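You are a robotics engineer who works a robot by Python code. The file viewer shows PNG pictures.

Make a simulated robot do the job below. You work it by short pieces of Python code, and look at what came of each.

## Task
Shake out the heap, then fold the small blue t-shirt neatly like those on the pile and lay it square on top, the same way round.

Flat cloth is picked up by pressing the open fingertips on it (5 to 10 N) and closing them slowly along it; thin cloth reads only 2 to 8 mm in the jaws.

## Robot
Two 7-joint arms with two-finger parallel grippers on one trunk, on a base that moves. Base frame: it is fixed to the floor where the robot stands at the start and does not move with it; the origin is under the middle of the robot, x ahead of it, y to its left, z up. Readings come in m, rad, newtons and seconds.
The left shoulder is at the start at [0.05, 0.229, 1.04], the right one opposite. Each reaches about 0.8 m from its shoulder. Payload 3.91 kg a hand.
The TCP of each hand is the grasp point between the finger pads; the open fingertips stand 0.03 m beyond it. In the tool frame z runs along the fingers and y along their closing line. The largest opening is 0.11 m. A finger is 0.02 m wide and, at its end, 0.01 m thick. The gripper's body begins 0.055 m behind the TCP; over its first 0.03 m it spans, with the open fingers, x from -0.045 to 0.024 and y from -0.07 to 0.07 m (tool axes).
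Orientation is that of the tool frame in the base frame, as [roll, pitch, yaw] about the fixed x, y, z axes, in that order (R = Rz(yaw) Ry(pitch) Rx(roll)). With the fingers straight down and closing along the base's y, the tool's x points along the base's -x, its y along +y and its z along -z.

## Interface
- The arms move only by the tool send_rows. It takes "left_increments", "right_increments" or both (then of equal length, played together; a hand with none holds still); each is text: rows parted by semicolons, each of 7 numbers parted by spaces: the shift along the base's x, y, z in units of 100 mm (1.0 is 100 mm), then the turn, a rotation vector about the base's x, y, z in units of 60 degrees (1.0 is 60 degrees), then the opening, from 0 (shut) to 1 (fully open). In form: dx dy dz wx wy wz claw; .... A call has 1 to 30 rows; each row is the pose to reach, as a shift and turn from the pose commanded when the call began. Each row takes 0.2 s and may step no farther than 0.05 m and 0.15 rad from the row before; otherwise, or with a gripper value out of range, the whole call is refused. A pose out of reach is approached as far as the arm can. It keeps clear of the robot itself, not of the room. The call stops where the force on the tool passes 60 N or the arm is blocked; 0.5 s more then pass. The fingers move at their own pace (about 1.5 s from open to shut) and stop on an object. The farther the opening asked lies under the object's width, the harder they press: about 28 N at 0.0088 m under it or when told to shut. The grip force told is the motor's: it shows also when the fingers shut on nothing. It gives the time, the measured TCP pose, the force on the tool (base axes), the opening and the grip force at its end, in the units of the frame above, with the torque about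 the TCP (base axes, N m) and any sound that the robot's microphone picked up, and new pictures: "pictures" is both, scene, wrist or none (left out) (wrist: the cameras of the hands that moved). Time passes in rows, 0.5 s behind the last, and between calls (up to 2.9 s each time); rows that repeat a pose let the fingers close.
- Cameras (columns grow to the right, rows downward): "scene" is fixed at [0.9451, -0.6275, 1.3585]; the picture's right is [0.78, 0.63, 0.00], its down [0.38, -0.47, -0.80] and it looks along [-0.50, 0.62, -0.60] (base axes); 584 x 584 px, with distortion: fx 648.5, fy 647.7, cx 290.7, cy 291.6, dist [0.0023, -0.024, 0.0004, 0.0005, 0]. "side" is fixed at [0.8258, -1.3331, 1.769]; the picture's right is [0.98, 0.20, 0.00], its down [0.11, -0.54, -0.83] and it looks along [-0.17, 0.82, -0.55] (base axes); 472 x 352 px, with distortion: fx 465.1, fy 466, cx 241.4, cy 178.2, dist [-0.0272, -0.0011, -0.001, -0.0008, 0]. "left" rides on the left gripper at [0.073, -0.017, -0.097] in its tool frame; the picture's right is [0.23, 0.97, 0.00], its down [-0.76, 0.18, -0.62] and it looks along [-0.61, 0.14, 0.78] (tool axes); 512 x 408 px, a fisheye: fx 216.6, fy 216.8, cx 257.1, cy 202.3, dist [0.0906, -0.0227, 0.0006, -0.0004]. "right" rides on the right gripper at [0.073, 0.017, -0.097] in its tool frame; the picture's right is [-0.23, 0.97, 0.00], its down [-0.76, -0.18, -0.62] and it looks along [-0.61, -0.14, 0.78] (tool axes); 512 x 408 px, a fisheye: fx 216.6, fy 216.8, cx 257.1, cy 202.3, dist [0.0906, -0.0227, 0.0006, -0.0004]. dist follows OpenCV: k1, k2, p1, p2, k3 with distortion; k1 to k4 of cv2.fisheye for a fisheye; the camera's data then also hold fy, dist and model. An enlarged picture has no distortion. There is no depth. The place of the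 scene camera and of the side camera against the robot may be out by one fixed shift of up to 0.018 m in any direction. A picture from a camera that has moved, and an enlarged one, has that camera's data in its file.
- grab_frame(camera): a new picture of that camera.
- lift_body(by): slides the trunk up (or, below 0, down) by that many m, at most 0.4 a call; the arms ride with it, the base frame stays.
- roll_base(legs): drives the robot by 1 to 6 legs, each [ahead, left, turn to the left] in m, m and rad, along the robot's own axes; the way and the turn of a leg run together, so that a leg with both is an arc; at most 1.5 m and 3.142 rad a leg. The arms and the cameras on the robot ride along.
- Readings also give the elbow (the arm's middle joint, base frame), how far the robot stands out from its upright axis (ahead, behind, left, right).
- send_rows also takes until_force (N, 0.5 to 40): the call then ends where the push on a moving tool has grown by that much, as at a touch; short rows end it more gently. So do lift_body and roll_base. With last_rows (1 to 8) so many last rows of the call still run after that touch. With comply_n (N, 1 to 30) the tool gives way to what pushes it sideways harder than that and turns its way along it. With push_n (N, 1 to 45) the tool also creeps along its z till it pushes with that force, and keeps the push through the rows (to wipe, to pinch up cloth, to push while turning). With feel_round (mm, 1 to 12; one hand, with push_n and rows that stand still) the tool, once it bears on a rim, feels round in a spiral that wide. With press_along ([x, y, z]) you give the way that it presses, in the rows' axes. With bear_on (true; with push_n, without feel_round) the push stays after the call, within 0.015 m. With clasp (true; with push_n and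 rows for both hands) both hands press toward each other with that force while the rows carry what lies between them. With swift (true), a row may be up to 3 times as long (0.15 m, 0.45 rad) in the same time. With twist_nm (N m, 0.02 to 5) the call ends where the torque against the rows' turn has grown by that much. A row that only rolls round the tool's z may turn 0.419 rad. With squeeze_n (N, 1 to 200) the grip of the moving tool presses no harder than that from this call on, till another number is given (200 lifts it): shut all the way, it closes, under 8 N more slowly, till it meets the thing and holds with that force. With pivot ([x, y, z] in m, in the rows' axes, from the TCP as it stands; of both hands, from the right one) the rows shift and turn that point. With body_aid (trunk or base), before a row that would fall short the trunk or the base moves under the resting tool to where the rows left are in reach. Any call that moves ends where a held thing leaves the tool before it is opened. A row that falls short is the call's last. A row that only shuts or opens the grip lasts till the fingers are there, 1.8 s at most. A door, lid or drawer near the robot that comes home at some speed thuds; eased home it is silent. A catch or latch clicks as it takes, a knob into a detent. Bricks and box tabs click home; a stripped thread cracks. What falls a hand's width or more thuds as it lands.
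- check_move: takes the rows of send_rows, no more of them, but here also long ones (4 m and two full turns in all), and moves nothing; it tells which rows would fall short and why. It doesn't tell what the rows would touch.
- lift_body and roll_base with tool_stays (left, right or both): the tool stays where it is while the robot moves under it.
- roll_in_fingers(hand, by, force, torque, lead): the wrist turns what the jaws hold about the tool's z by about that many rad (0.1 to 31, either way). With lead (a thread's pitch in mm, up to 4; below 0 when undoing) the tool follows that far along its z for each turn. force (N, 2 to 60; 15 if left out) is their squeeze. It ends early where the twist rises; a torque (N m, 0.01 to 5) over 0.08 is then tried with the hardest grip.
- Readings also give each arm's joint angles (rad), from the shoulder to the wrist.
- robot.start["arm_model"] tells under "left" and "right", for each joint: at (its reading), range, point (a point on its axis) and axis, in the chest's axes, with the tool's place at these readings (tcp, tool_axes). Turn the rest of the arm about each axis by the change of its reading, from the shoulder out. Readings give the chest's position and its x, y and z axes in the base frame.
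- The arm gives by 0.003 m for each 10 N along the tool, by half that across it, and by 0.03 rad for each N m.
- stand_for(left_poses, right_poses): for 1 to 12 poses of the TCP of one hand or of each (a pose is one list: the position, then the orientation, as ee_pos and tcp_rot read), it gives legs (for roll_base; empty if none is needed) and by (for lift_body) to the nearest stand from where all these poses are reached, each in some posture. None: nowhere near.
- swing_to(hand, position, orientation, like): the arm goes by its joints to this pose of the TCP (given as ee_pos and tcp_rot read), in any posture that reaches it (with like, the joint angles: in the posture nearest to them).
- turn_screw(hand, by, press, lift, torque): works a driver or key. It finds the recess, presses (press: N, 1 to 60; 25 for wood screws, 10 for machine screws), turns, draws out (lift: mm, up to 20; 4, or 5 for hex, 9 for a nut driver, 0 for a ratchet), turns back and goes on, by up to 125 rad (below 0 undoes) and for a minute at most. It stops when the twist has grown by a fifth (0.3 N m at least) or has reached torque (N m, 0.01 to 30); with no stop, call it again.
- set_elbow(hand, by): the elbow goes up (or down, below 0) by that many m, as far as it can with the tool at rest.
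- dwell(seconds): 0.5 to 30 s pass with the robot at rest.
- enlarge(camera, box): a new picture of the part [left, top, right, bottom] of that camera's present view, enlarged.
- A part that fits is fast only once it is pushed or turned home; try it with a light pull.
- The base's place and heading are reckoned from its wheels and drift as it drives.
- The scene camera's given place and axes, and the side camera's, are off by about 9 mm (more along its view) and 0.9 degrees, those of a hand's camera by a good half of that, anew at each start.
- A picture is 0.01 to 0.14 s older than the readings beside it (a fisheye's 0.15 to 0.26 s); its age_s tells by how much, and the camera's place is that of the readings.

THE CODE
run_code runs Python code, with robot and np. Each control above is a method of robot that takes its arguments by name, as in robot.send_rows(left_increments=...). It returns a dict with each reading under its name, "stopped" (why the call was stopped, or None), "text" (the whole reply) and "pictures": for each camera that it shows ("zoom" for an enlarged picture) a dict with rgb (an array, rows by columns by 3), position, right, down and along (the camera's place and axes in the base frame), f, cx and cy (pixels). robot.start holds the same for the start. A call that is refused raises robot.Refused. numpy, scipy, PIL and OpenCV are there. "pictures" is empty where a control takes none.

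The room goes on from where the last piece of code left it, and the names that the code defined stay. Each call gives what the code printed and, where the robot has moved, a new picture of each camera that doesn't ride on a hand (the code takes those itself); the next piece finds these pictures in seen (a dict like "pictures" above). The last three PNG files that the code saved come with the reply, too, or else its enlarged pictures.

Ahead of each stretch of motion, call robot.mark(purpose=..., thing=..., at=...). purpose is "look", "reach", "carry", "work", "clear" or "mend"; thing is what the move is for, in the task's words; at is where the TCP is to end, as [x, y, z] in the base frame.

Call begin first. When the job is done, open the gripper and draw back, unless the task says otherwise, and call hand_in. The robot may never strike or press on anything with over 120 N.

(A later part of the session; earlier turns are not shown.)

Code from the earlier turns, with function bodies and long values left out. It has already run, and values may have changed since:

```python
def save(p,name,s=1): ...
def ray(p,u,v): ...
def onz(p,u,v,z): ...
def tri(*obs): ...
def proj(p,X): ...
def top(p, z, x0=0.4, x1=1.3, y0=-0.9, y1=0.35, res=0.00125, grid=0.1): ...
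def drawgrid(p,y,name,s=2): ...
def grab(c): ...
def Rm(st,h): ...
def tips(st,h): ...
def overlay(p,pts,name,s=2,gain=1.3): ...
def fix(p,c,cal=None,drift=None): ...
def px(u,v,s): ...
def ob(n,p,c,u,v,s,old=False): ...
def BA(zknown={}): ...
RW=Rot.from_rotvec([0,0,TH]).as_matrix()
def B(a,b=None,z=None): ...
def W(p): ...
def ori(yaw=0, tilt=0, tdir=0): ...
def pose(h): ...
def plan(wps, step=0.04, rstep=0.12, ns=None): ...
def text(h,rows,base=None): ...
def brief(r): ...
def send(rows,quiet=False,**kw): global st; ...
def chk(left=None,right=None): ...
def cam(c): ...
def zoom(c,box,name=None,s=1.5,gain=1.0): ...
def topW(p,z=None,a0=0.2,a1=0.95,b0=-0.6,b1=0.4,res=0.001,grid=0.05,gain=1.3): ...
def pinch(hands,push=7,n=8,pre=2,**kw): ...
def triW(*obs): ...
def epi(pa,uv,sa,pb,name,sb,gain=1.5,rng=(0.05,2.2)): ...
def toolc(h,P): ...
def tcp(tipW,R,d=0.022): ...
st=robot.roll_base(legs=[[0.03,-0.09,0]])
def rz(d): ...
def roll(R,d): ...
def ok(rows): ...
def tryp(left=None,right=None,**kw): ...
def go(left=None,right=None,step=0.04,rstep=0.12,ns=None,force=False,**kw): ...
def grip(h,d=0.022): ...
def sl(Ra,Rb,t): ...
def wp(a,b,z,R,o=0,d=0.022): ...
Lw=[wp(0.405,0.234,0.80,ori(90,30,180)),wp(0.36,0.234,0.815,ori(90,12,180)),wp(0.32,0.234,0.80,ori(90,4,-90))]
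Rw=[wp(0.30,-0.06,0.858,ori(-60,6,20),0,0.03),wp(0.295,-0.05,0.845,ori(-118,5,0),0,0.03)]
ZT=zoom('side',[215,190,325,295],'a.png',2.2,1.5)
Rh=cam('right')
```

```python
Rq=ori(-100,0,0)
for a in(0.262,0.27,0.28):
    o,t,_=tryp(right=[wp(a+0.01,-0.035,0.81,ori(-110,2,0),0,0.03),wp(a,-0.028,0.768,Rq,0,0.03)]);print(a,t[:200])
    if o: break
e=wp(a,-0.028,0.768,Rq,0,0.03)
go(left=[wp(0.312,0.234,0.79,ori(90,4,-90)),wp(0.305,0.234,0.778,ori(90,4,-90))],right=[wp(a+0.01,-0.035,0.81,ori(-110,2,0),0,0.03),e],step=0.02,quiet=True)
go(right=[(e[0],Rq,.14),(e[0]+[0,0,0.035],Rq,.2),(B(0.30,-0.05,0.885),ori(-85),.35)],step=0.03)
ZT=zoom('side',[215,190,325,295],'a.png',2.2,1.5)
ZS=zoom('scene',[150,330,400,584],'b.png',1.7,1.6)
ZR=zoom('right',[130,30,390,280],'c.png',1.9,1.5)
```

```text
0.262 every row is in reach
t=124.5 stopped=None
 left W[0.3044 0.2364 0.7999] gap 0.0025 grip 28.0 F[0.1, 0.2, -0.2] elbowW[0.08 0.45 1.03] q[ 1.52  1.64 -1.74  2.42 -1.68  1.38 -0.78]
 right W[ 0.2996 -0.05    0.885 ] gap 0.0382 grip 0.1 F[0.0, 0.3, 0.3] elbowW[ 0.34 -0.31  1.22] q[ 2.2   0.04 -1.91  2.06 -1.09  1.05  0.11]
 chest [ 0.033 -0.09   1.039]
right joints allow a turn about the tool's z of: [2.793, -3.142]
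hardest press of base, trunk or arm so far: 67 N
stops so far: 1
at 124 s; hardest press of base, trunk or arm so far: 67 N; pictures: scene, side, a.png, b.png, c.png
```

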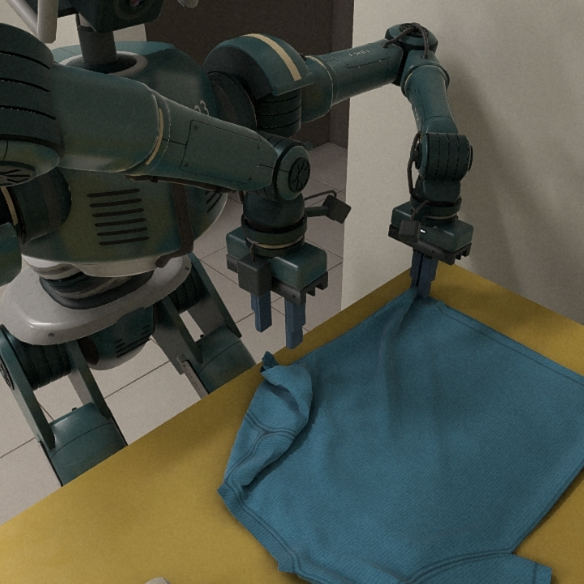

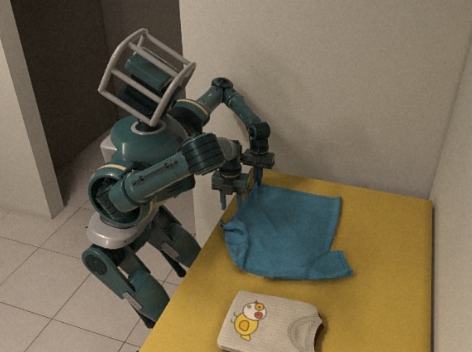

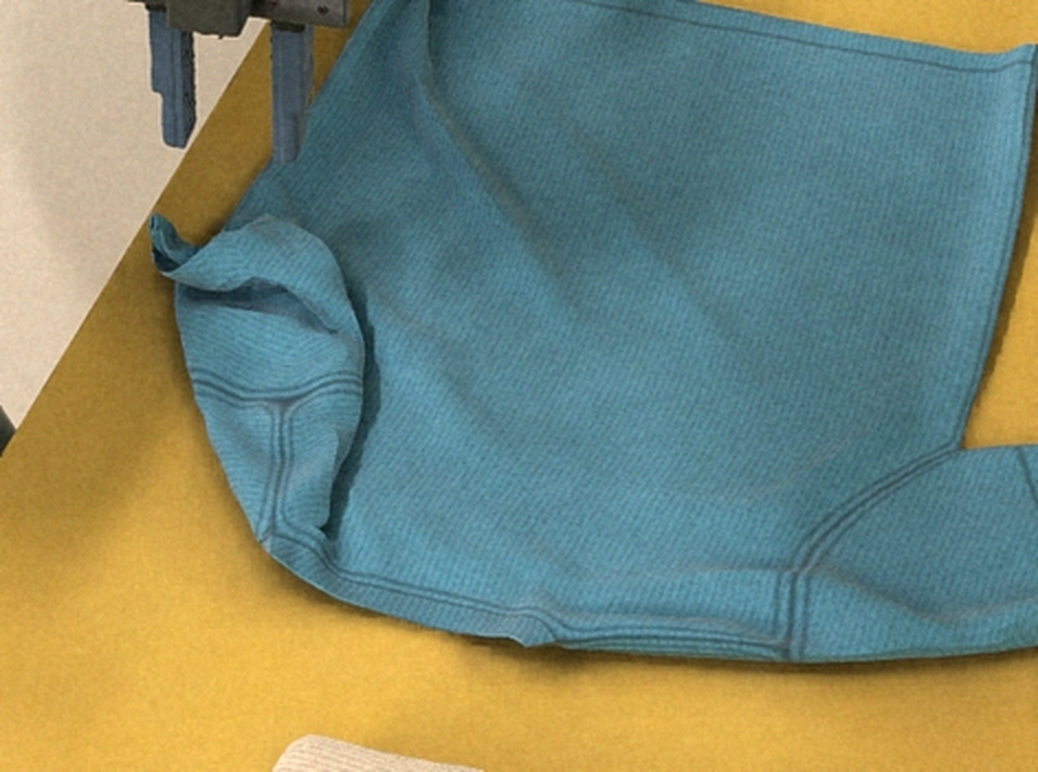

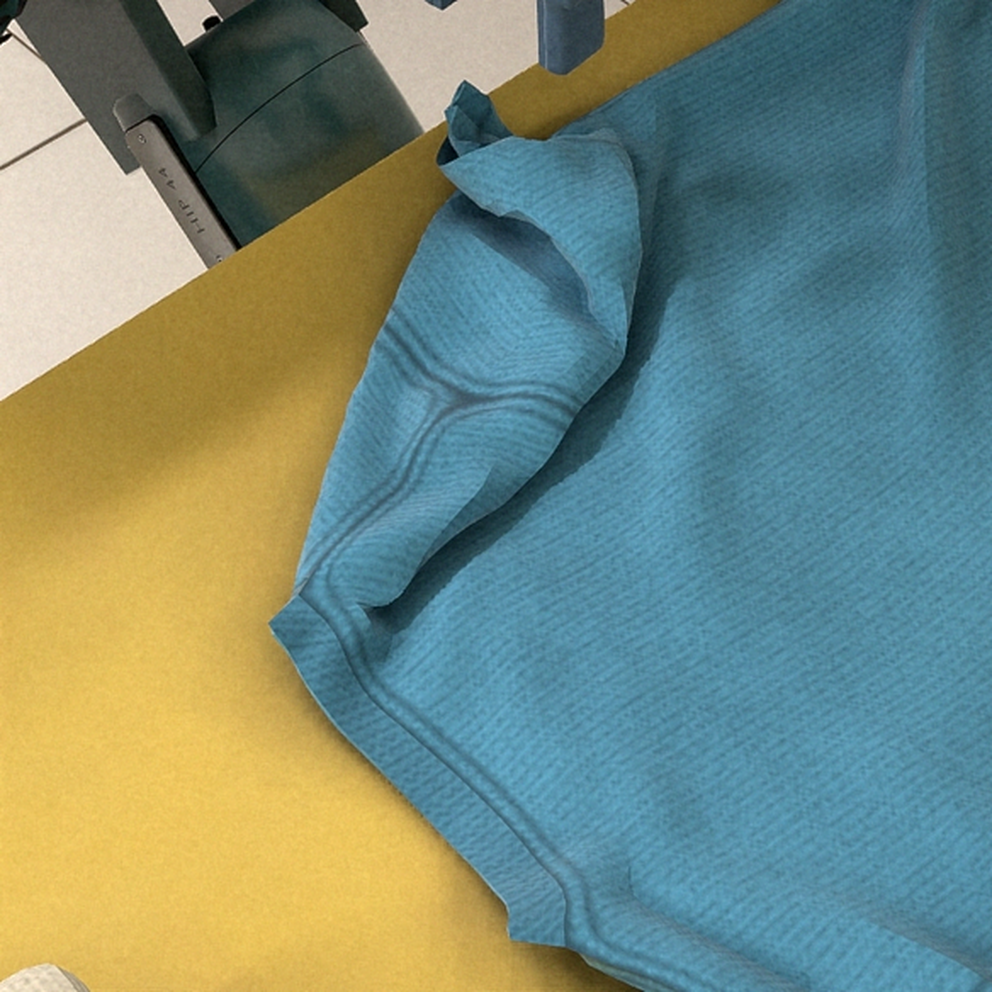

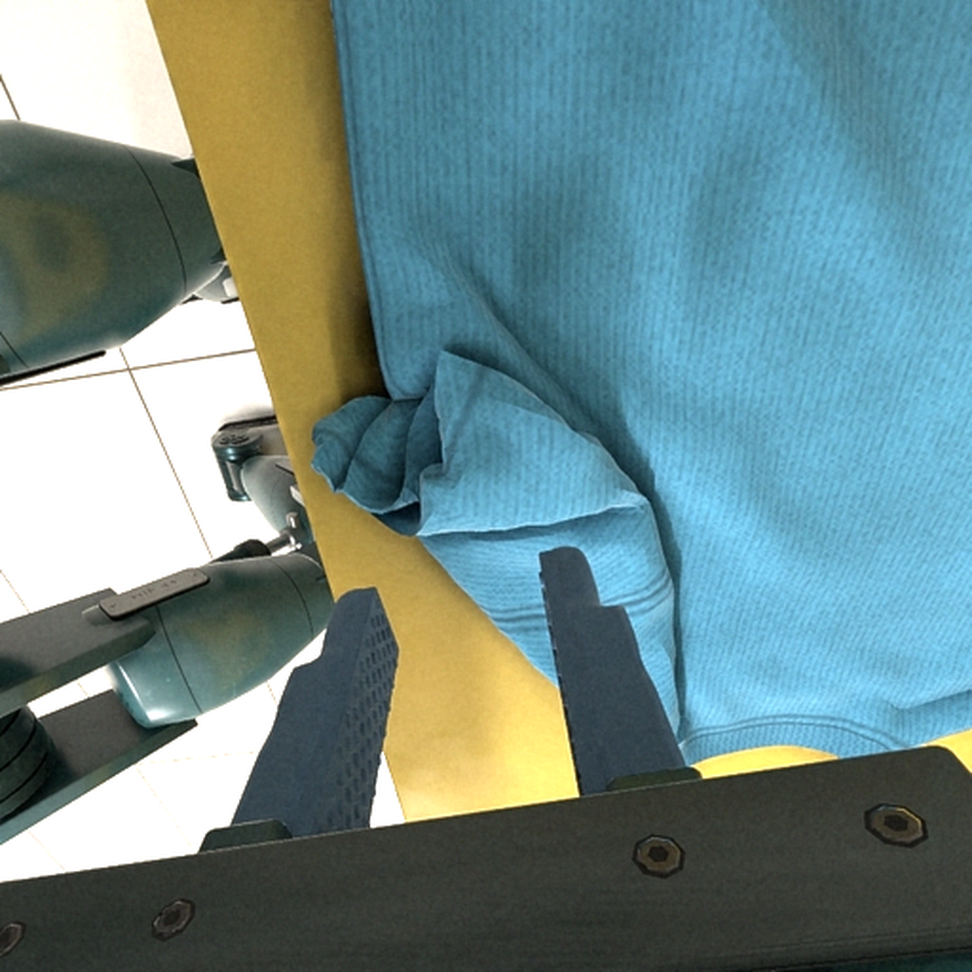

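```python
print('corner',triW((ZR,441,352,1.9),(ZS,605,128,1.7)),triW((ZR,441,352,1.9),(ZT,265,215,2.2)))
print('pleat end',triW((ZR,642,503,1.9),(ZS,620,345,1.7),(ZT,338,333,2.2)))
print('pleat start',triW((ZR,420,532,1.9),(ZS,440,165,1.7),(ZT,160,275,2.2)))
print('T',triW((ZS,455,405,1.7),(ZT,279,402,2.2)))
print('underarm',triW((ZR,314,440,1.9),(ZS,462,83,1.7),(ZT,155,215,2.2)))
epi(ZR,[(441,352),(441,462),(540,395),(600,445)],1.9,ZS,'a.png',1.7,rng=(0.1,0.3))
Z2=zoom('right',[205,110,315,200],'b.png',2,1.5)
save(topW(ZR,0.78,0.22,0.42,-0.16,0.06,0.00025,grid=0.02),'c.png')
```

```text
corner (array([ 0.298 , -0.0068,  0.7785]), [0.0006, 0.0006]) (array([ 0.2992, -0.0065,  0.78  ]), [0.0017, 0.0017])
pleat end (array([ 0.3606, -0.0658,  0.7717]), [0.0013, 0.0042, 0.0051])
pleat start (array([ 0.2761, -0.0623,  0.7824]), [0.0045, 0.0017, 0.0052])
T (array([ 0.3471, -0.1187,  0.7735]), [0.0015, 0.0015])
underarm (array([ 0.2529, -0.0267,  0.7827]), [0.0009, 0.0022, 0.0019])
at 124 s; hardest press of base, trunk or arm so far: 67 N; pictures: a.png, b.png, c.png
```

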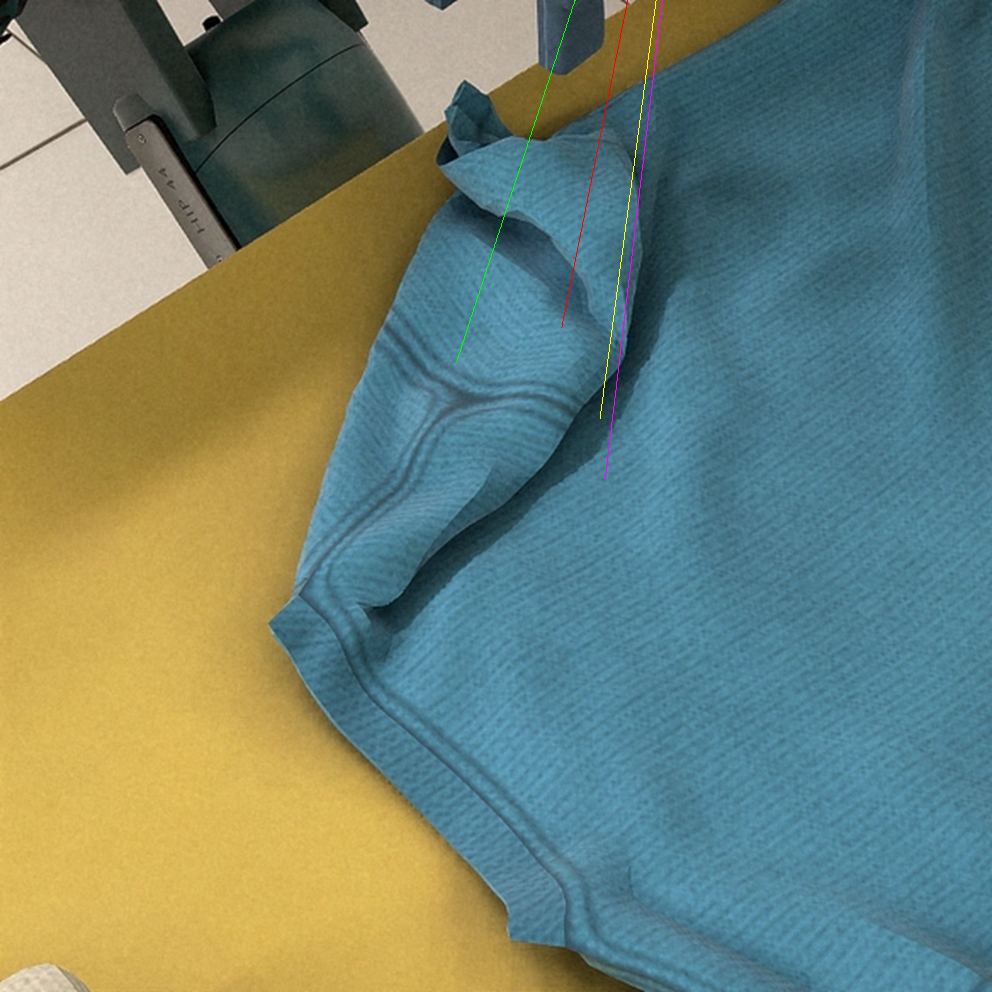

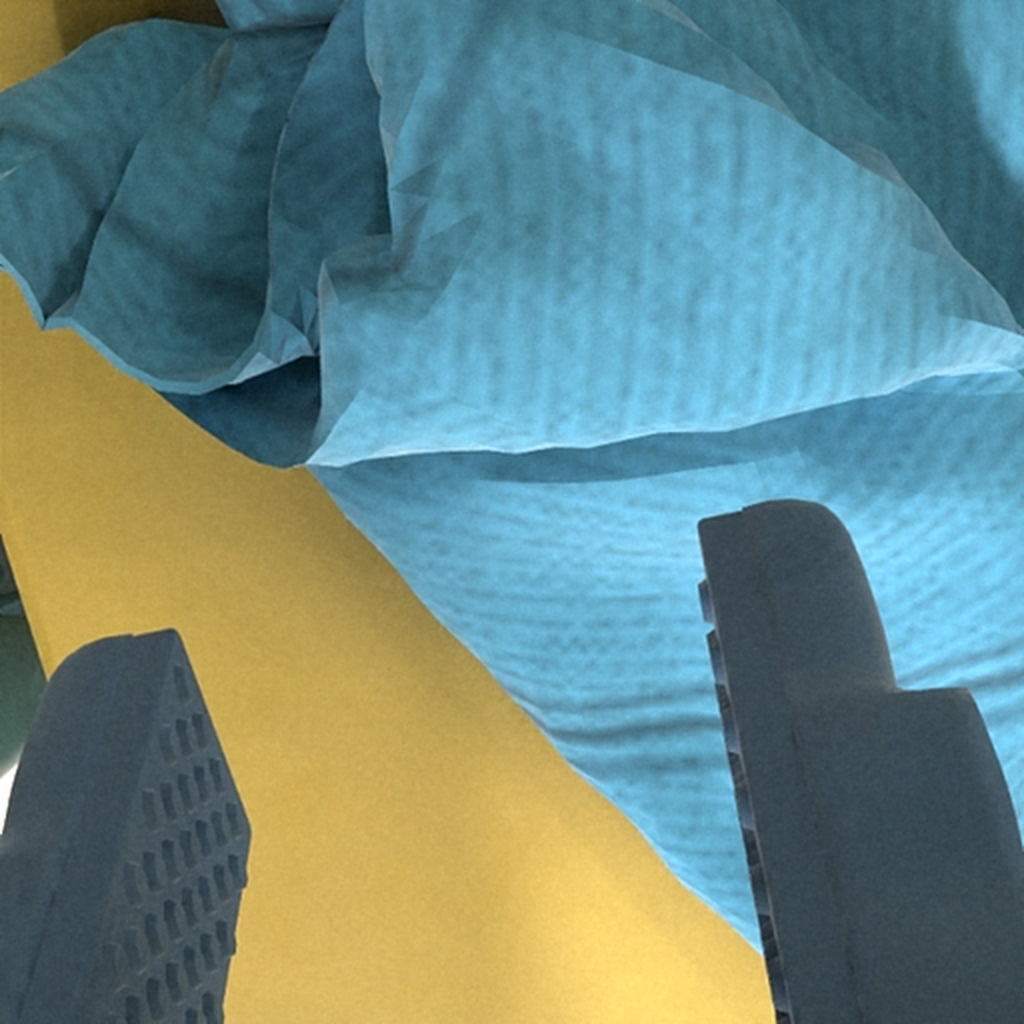

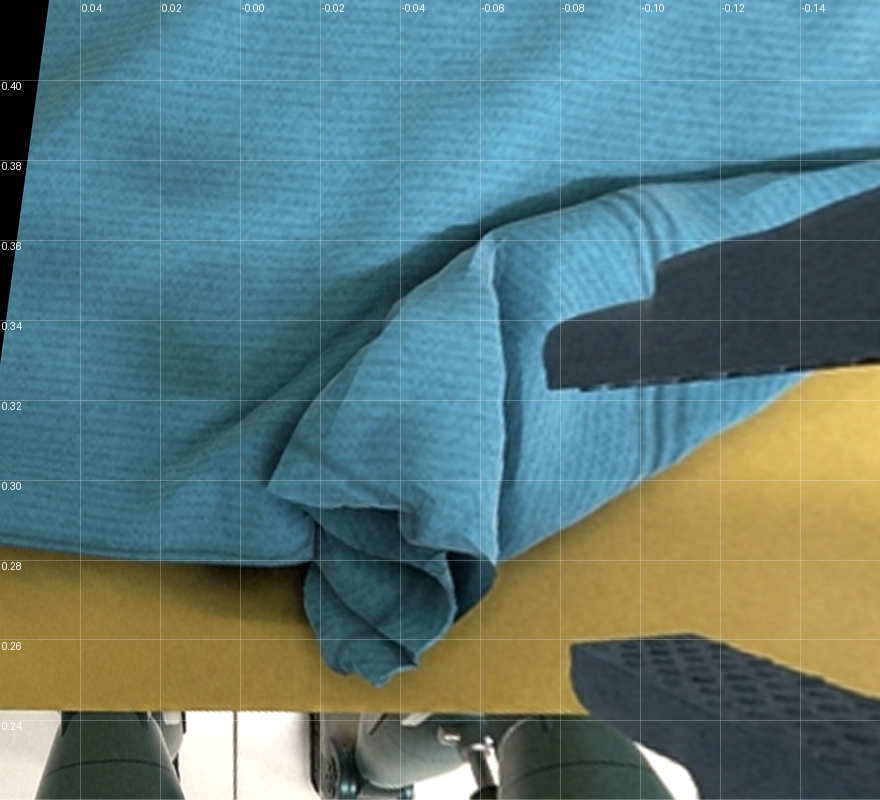

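```python
Rc=ori(-35);gC=(0.313,-0.021)
robot.mark(purpose='reach',thing='cuff of the near sleeve',at=B(*gC,0.796).tolist())
go(right=[(B(*gC,0.85),Rc,.37),(B(*gC,0.812),Rc,.37)],quiet=True)
go(right=[(B(*gC,0.793),Rc,.37)],step=0.007,until_force=3)
ZR=zoom('right',[180,80,340,240],'a.png',1.7,1.5)
ZS=zoom('scene',[220,320,360,460],'b.png',1.4,1.6)
```

```text
t=128.3 stopped=stopped in row 3 (right hand): the force on the tool changed by as much as was asked; the commanded pose now lies on the row's line, as far along as the tool got
 left W[0.3043 0.2361 0.8   ] gap 0.0025 grip 27.8 F[0.1, -0.2, -0.2] elbowW[0.08 0.45 1.03] q[ 1.52  1.64 -1.74  2.42 -1.68  1.38 -0.78]
 right W[ 0.3128 -0.0205  0.7965] gap 0.0385 grip 0.2 F[-0.2, -0.2, 2.6] elbowW[ 0.37 -0.27  1.14] q[ 1.92 -0.09 -2.    1.92 -1.36  1.04 -0.65]
 chest [ 0.033 -0.09   1.038]
right joints allow a turn about the tool's z of: [3.491, -2.269]
hardest press of base, trunk or arm so far: 67 N
stops so far: 1
stopped in row 3 (right hand): the force on the tool changed by as much as was asked; the commanded pose now lies on the row's line, as far along as the tool got
at 128 s; hardest press of base, trunk or arm so far: 67 N; pictures: scene, side, a.png, b.png
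```

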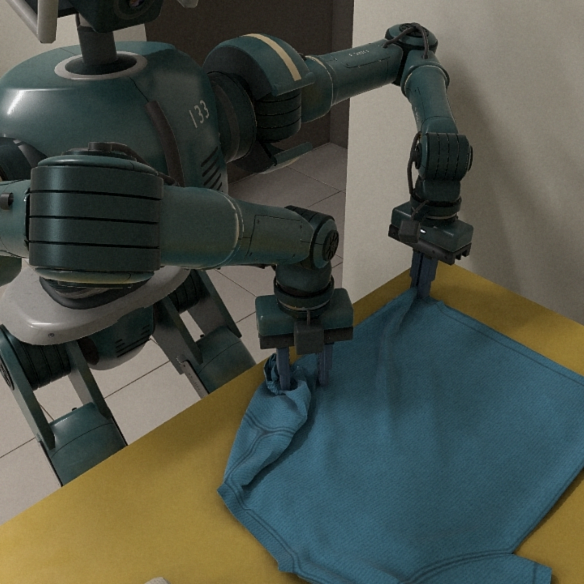

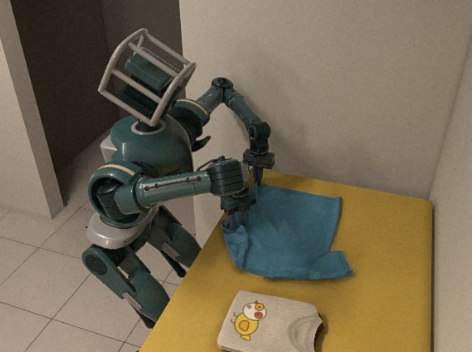

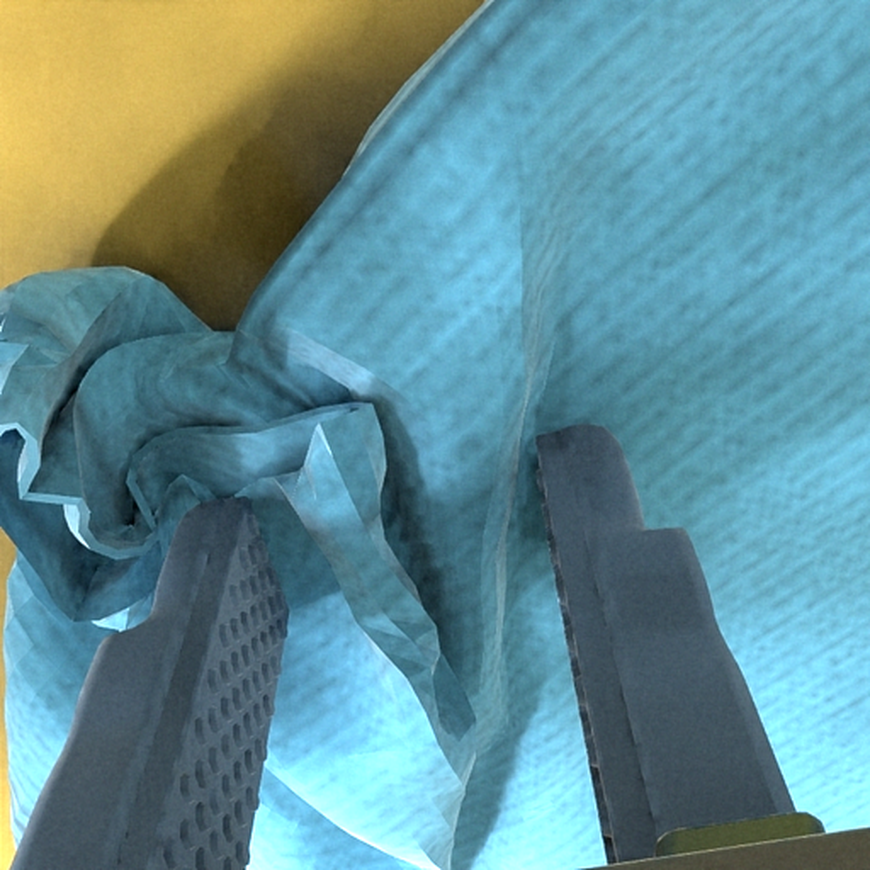

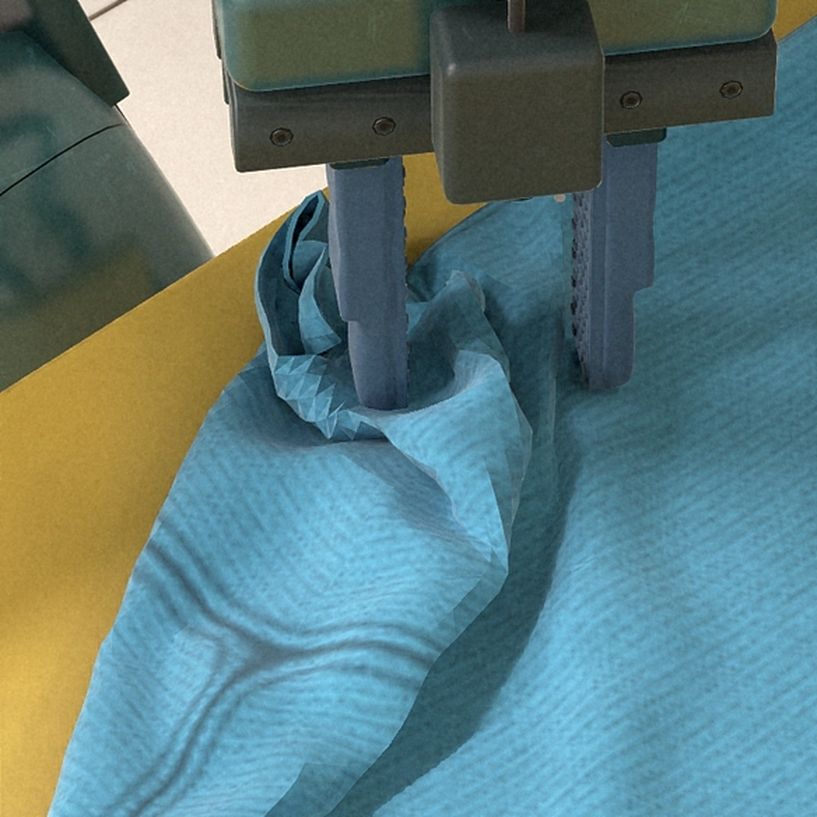

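```python
p,R=pose('right');u=np.array([0,0,1.])
go(right=[(p+u*0.003,R,.33),(p+u*0.005-R[:,1]*0.001,R,.22),(p+u*0.005-R[:,1]*0.002,R,.11),(p+u*0.005-R[:,1]*0.002,R,0)],quiet=True)
go(right=[wp(0.305,-0.035,0.80,ori(-40,6,70),0,0.03),wp(0.285,-0.085,0.845,ori(-52,20,80),0,0.03),wp(0.275,-0.115,0.865,ori(-62,30,85),0,0.03)],step=0.02)
ZT=zoom('side',[205,180,325,295],'a.png',2.2,1.5)
ZS=zoom('scene',[130,300,400,584],'b.png',1.7,1.6)
Rh=cam('right');save(Rh,'r.png',2)
```

```text
Traceback (most recent call last):
  File "code61", line 4, in <module>
    go(right=[wp(0.305,-0.035,0.80,ori(-40,6,70),0,0.03),wp(0.285,-0.085,0.845,ori(-52,20,80),0,0.03),wp(0.275,-0.115,0.865,ori(-62,30,85),0,0.03)],step=0.02)
    ~~^^^^^^^^^^^^^^^^^^^^^^^^^^^^^^^^^^^^^^^^^^^^^^^^^^^^^^^^^^^^^^^^^^^^^^^^^^^^^^^^^^^^^^^^^^^^^^^^^^^^^^^^^^^^^^^^^^^^^^^^^^^^^^^^^^^^^^^^^^^^^^^^^^^^^^^^
  File "code30", line 13, in go
    if not o and not force: raise RuntimeError(t)
                            ^^^^^^^^^^^^^^^^^^^^^
RuntimeError: right hand would fall short: row 8, 9 (row 8: joint 4 at its end (1 is at the shoulder); short by 0.007 m and 0.035 rad; the last pose is in reach with the trunk moved by -0.1 m; with body_aid the robot looks for a place from which the rows are in reach)
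at 129 s; hardest press of base, trunk or arm so far: 67 N; pictures: scene, side
```

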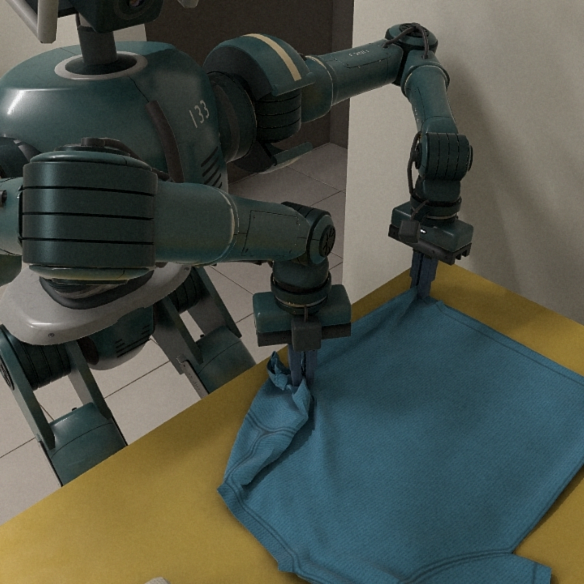

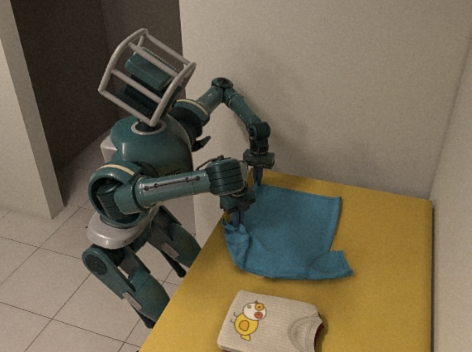

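```python
print(st['right_finger_gap'],st['right_grasp_force'])
robot.mark(purpose='mend',thing='near sleeve of the t-shirt',at=B(0.275,-0.125,0.89).tolist())
go(right=[wp(0.305,-0.035,0.80,ori(-40,5,90),0,0.03),wp(0.285,-0.085,0.845,ori(-52,14,105),0,0.03),wp(0.272,-0.118,0.865,ori(-62,22,115),0,0.03)],step=0.02)
ZT=zoom('side',[205,180,325,295],'a.png',2.2,1.5)
ZS=zoom('scene',[130,300,400,584],'b.png',1.7,1.6)
Rh=cam('right');save(Rh,'r.png',2)
```

```text
0.005 17.6
t=131.7 stopped=None
 left W[0.3044 0.2361 0.7999] gap 0.0025 grip 27.7 F[-0.4, -1.9, 0.9] elbowW[0.08 0.45 1.03] q[ 1.52  1.64 -1.74  2.42 -1.68  1.38 -0.78]
 right W[ 0.2771 -0.1278  0.8916] gap 0.0030 grip 12.5 F[-0.3, 3.1, -1.3] elbowW[ 0.32 -0.48  1.15] q[ 2.04  0.61 -1.89  2.39 -1.18  0.91 -0.45]
 chest [ 0.033 -0.09   1.038]
right joints allow a turn about the tool's z of: [4.887, -2.618]
hardest press of base, trunk or arm so far: 67 N
stops so far: 1
at 132 s; hardest press of base, trunk or arm so far: 67 N; pictures: scene, side, a.png, b.png, r.png
```

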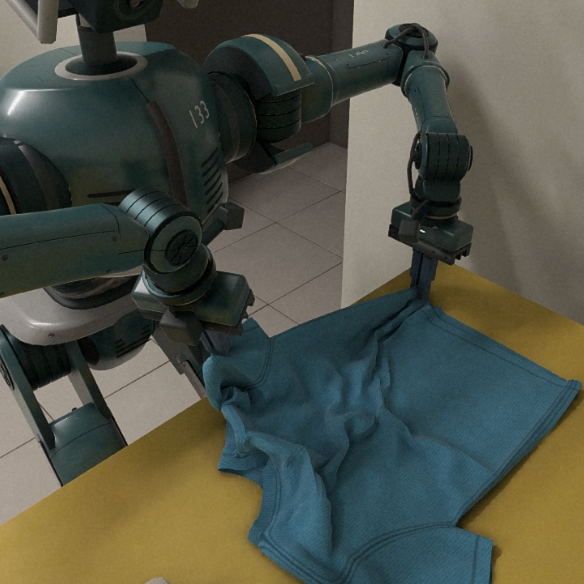

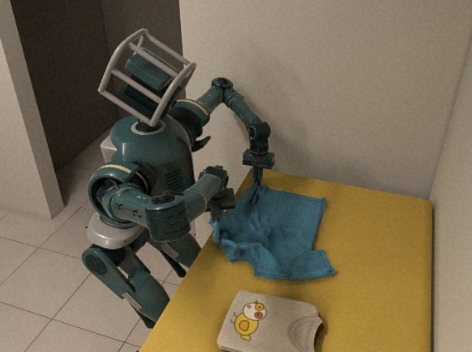

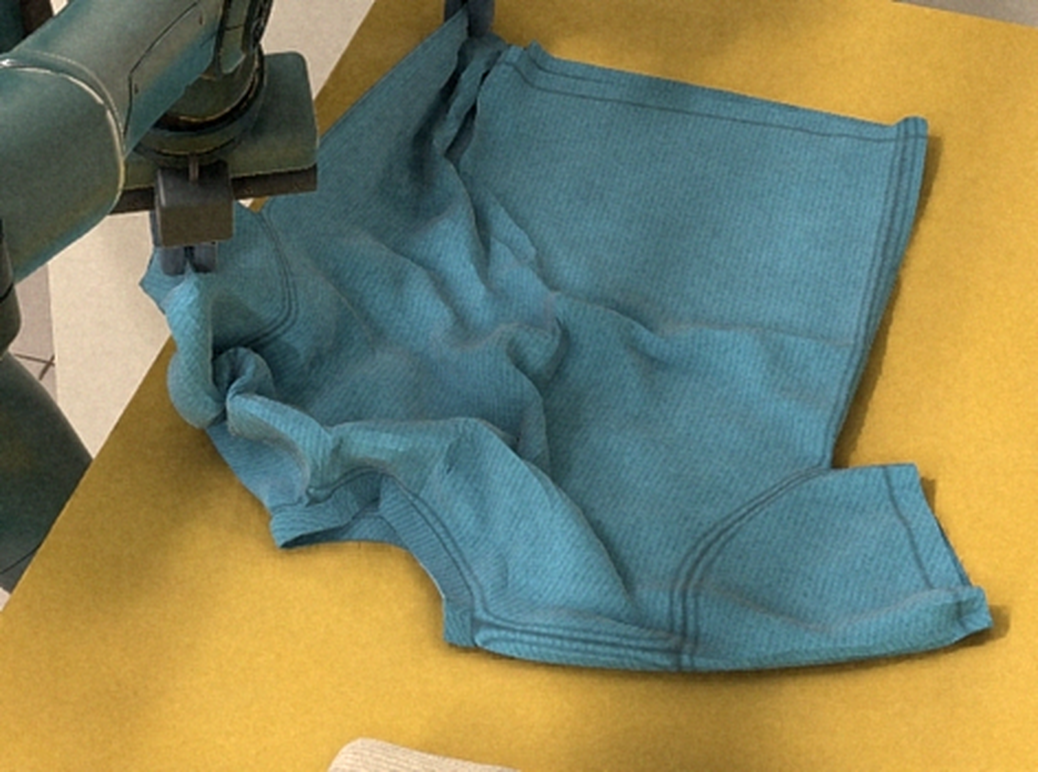

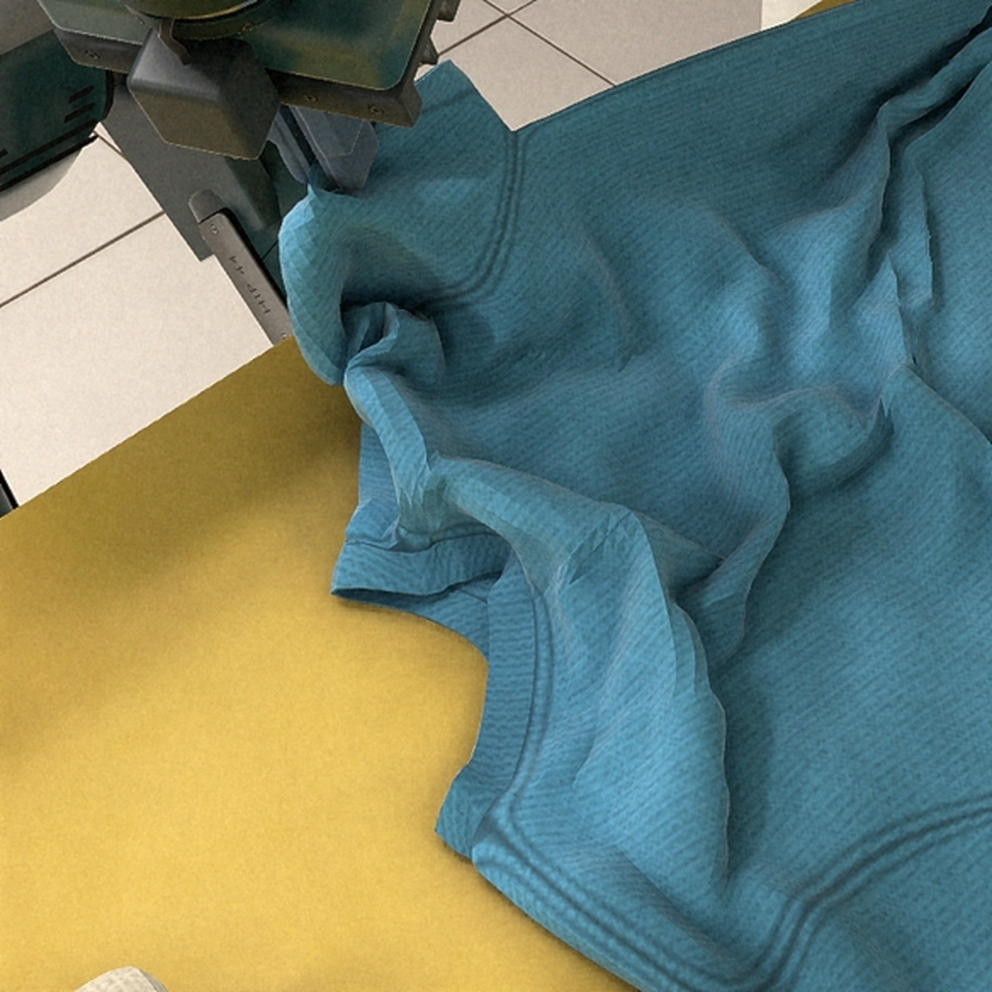

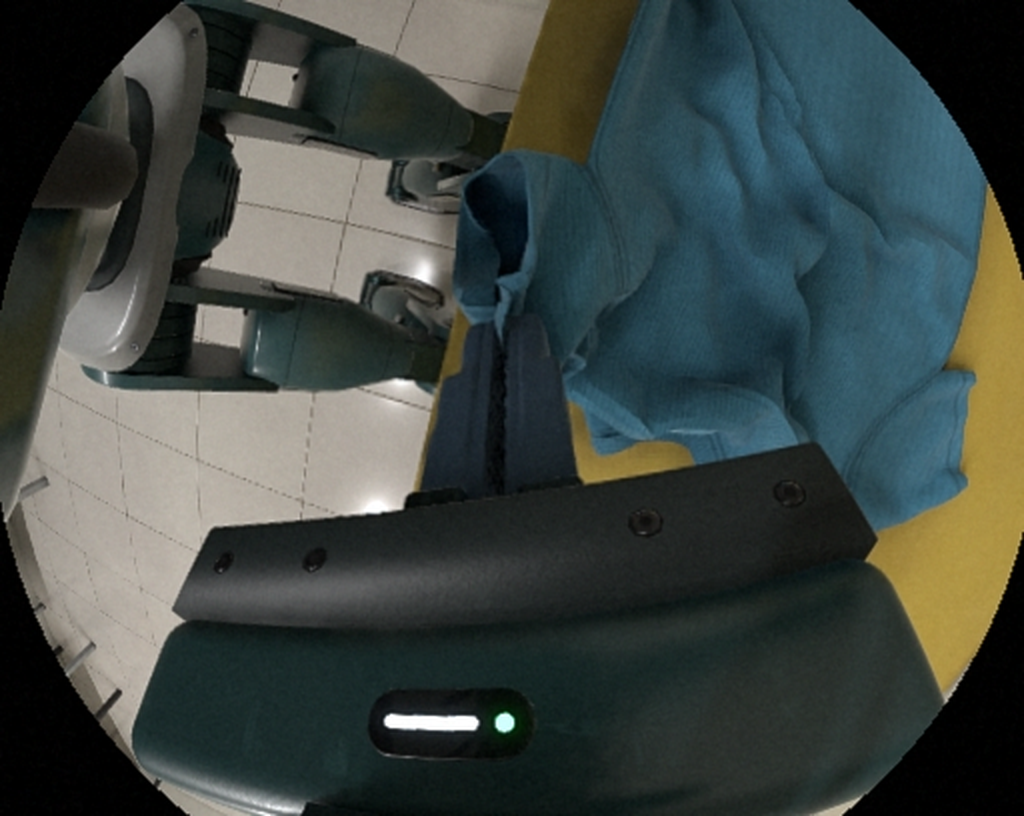

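```python
Lw=[wp(0.36,0.228,0.88,ori(90,15,-30)),wp(0.48,0.212,1.06,ori(90,40,-20)),wp(0.62,0.195,1.27,ori(90,60,-15))]
Rw=[wp(0.33,-0.115,0.945,ori(-70,32,100),0,0.028),wp(0.45,-0.132,1.11,ori(-82,50,85),0,0.028),wp(0.585,-0.152,1.315,ori(-90,68,68),0,0.028)]
for l,r_ in zip(Lw,Rw): print(np.linalg.norm(l[0]+l[1][:,2]*0.022-r_[0]-r_[1][:,2]*0.028))
robot.mark(purpose='mend',thing='shake the t-shirt smooth again',at=Rw[-1][0].tolist())
go(left=Lw,right=Rw)
ZA=zoom('side',[240,50,420,270],'a.png',2.2,1.5)
save(cam('left'),'l.png',1.7);save(cam('right'),'r.png',1.7)
```

```text
0.3503912099354092
0.3489068643635433
0.35165181643210663
t=135.7 stopped=None
 left W[0.6015 0.199  1.2811] gap 0.0025 grip 27.6 F[-0.6, -1.3, -0.7] elbowW[0.27 0.36 1.16] q[ 2.12  0.84 -1.24  1.34 -1.67  1.37 -1.01]
 right W[ 0.5751 -0.1761  1.3258] gap 0.0030 grip 11.6 F[-3.7, 3.1, -4.2] elbowW[ 0.31 -0.45  1.21] q[ 2.21  0.51 -1.44  0.97 -0.7   1.19 -0.88]
 chest [ 0.033 -0.09   1.039]
left joints allow a turn about the tool's z of: [1.92, -4.014]
right joints allow a turn about the tool's z of: [4.363, -2.269]
hardest press of base, trunk or arm so far: 67 N
stops so far: 1
at 137 s; hardest press of base, trunk or arm so far: 67 N; pictures: scene, side, a.png, l.png, r.png
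```

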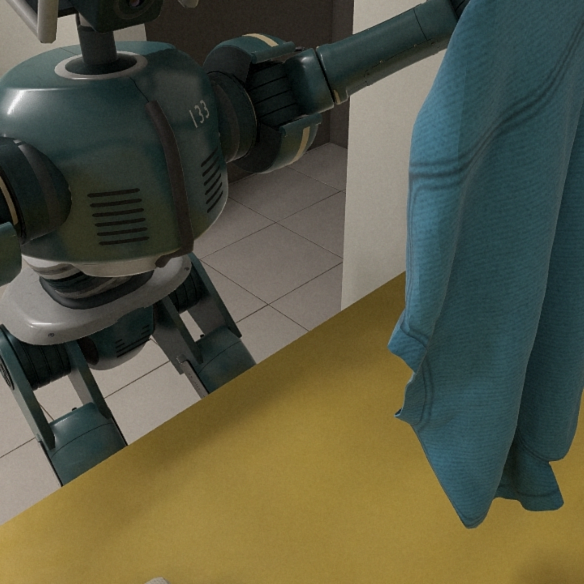

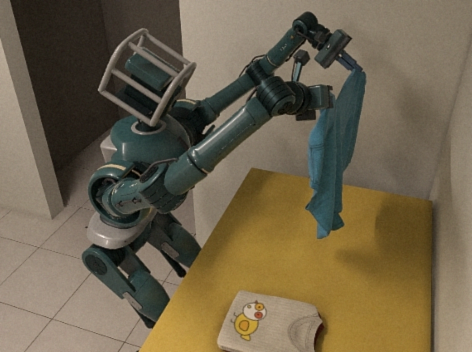

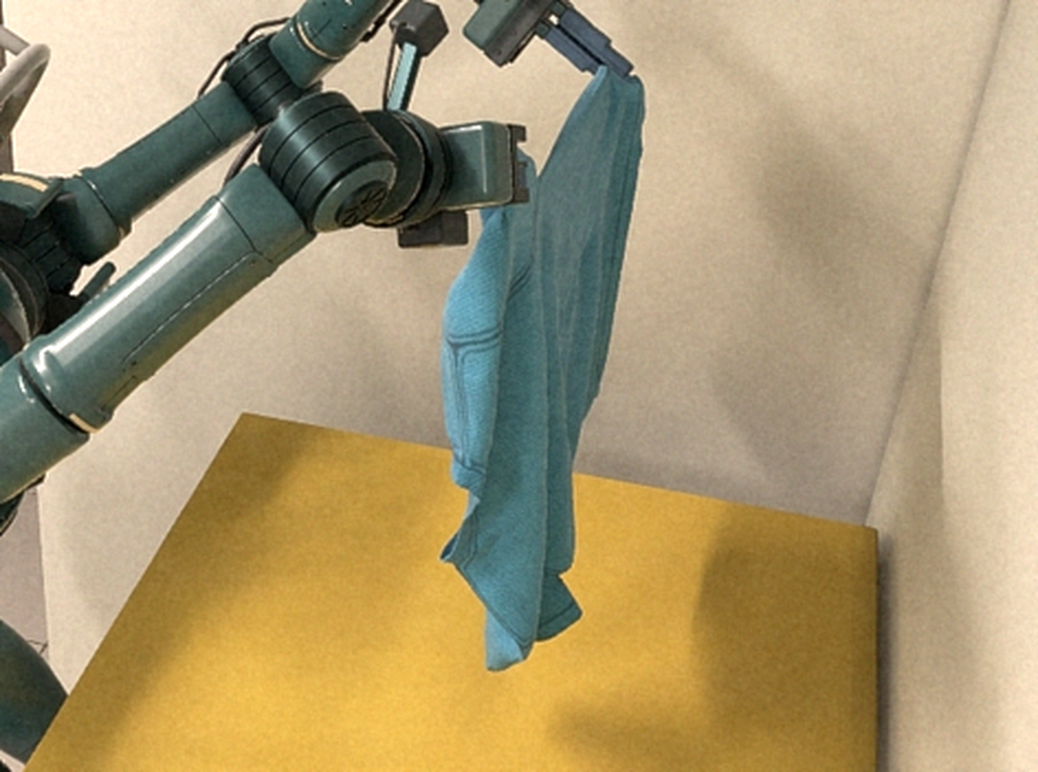

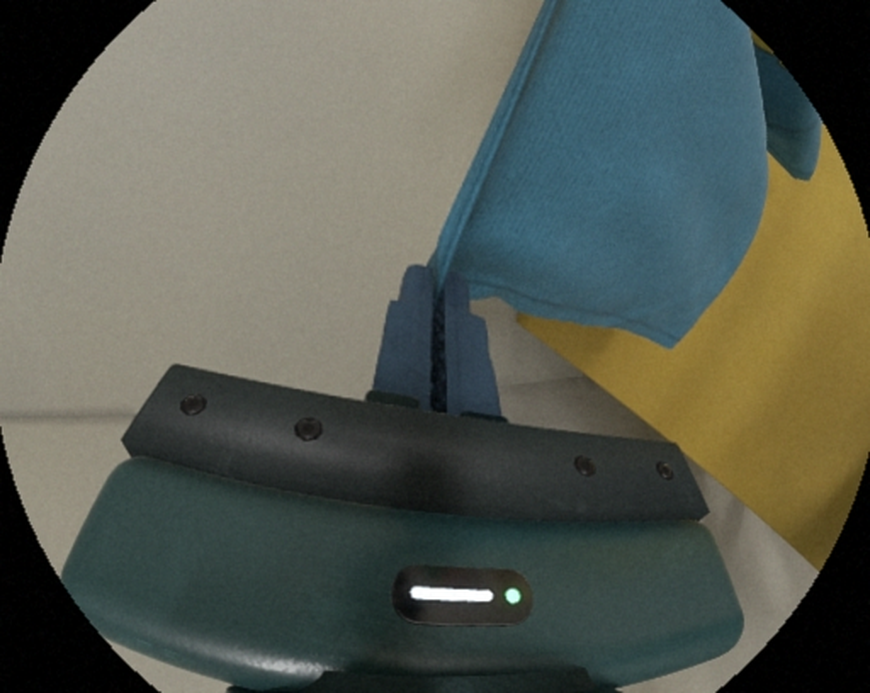

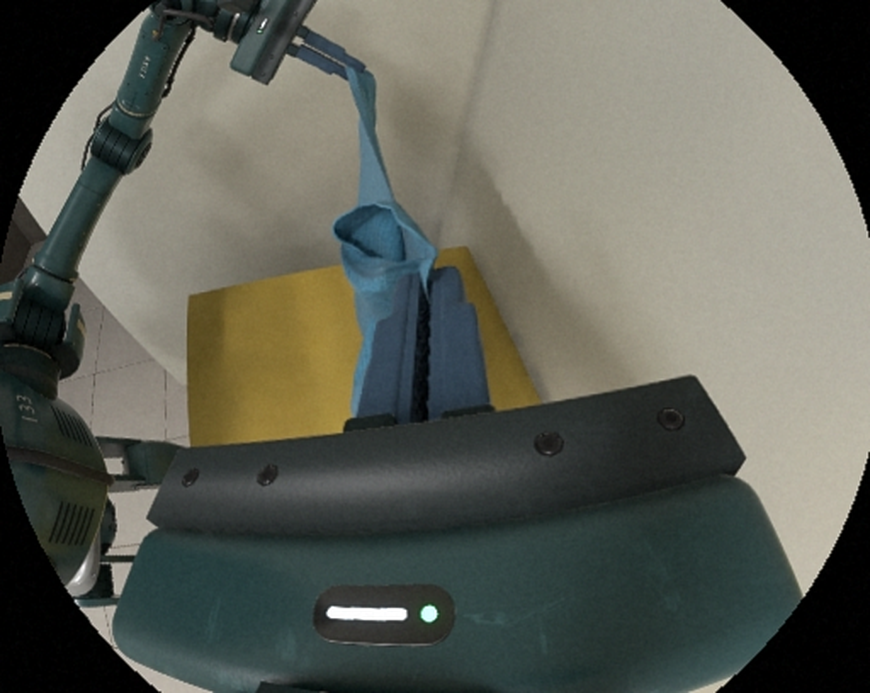

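```python
Ra=ori(90,62,-12);Rb=ori(-90,68,74)
l0=tcp((0.62,0.195,1.305),Ra);r0=tcp((0.585,-0.153,1.30),Rb,0.028)
seq=[(0,0,0.0),(0,0,0.045),(0.025,0,-0.03),(0.0,0,0.05),(0.025,0,-0.03),(0.02,0,0.0),(0.02,0,0.0)]
rows={'left':[(l0+RW@np.array(d),Ra,0) for d in seq],'right':[(r0+RW@np.array(d),Rb,0) for d in seq]}
o,t=ok(rows);print(t)
if o: send(rows,swift=True,squeeze_n=200)
```

```text
every row is in reach
t=141.2 stopped=None
 left W[0.6213 0.1992 1.3153] gap 0.0025 grip 28.3 F[-0.9, -1.7, -0.3] elbowW[0.28 0.33 1.18] q[ 2.16  0.74 -1.23  1.17 -1.73  1.37 -1.09]
 right W[ 0.5982 -0.1781  1.3107] gap 0.0030 grip 12.0 F[-3.3, 3.3, -3.7] elbowW[ 0.32 -0.43  1.2 ] q[ 2.15  0.42 -1.43  0.77 -0.62  1.31 -0.96]
 chest [ 0.033 -0.09   1.039]
left joints allow a turn about the tool's z of: [1.92, -4.014]
right joints allow a turn about the tool's z of: [4.189, -2.094]
hardest press of base, trunk or arm so far: 67 N
stops so far: 1
at 141 s; hardest press of base, trunk or arm so far: 67 N; pictures: scene, side
```

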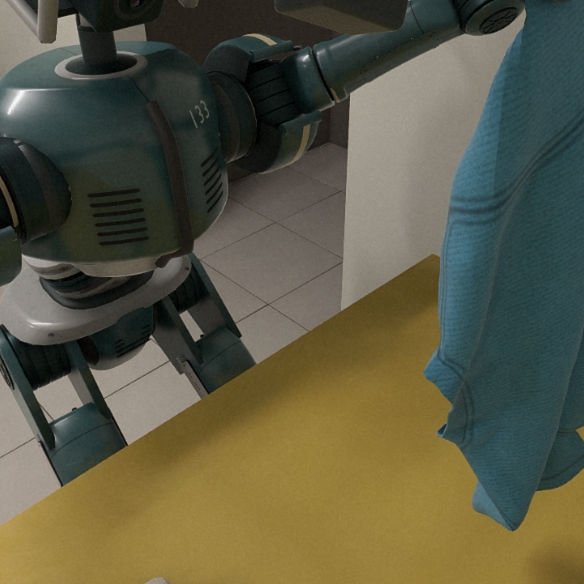

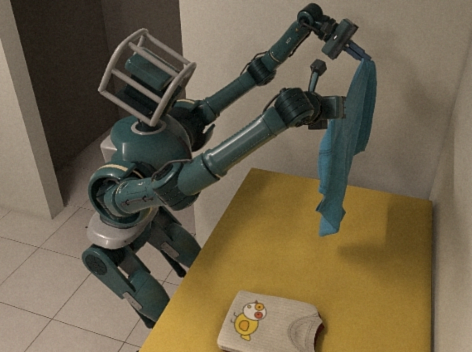

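```python
ZA=zoom('side',[260,80,400,260],'a.png',2.4,1.5)
ZS=zoom('scene',[330,0,584,584],'b.png',1.9,1.6)
save(cam('left'),'l.png',1.7)
```

```text
at 143 s; hardest press of base, trunk or arm so far: 67 N; pictures: a.png, b.png, l.png
```

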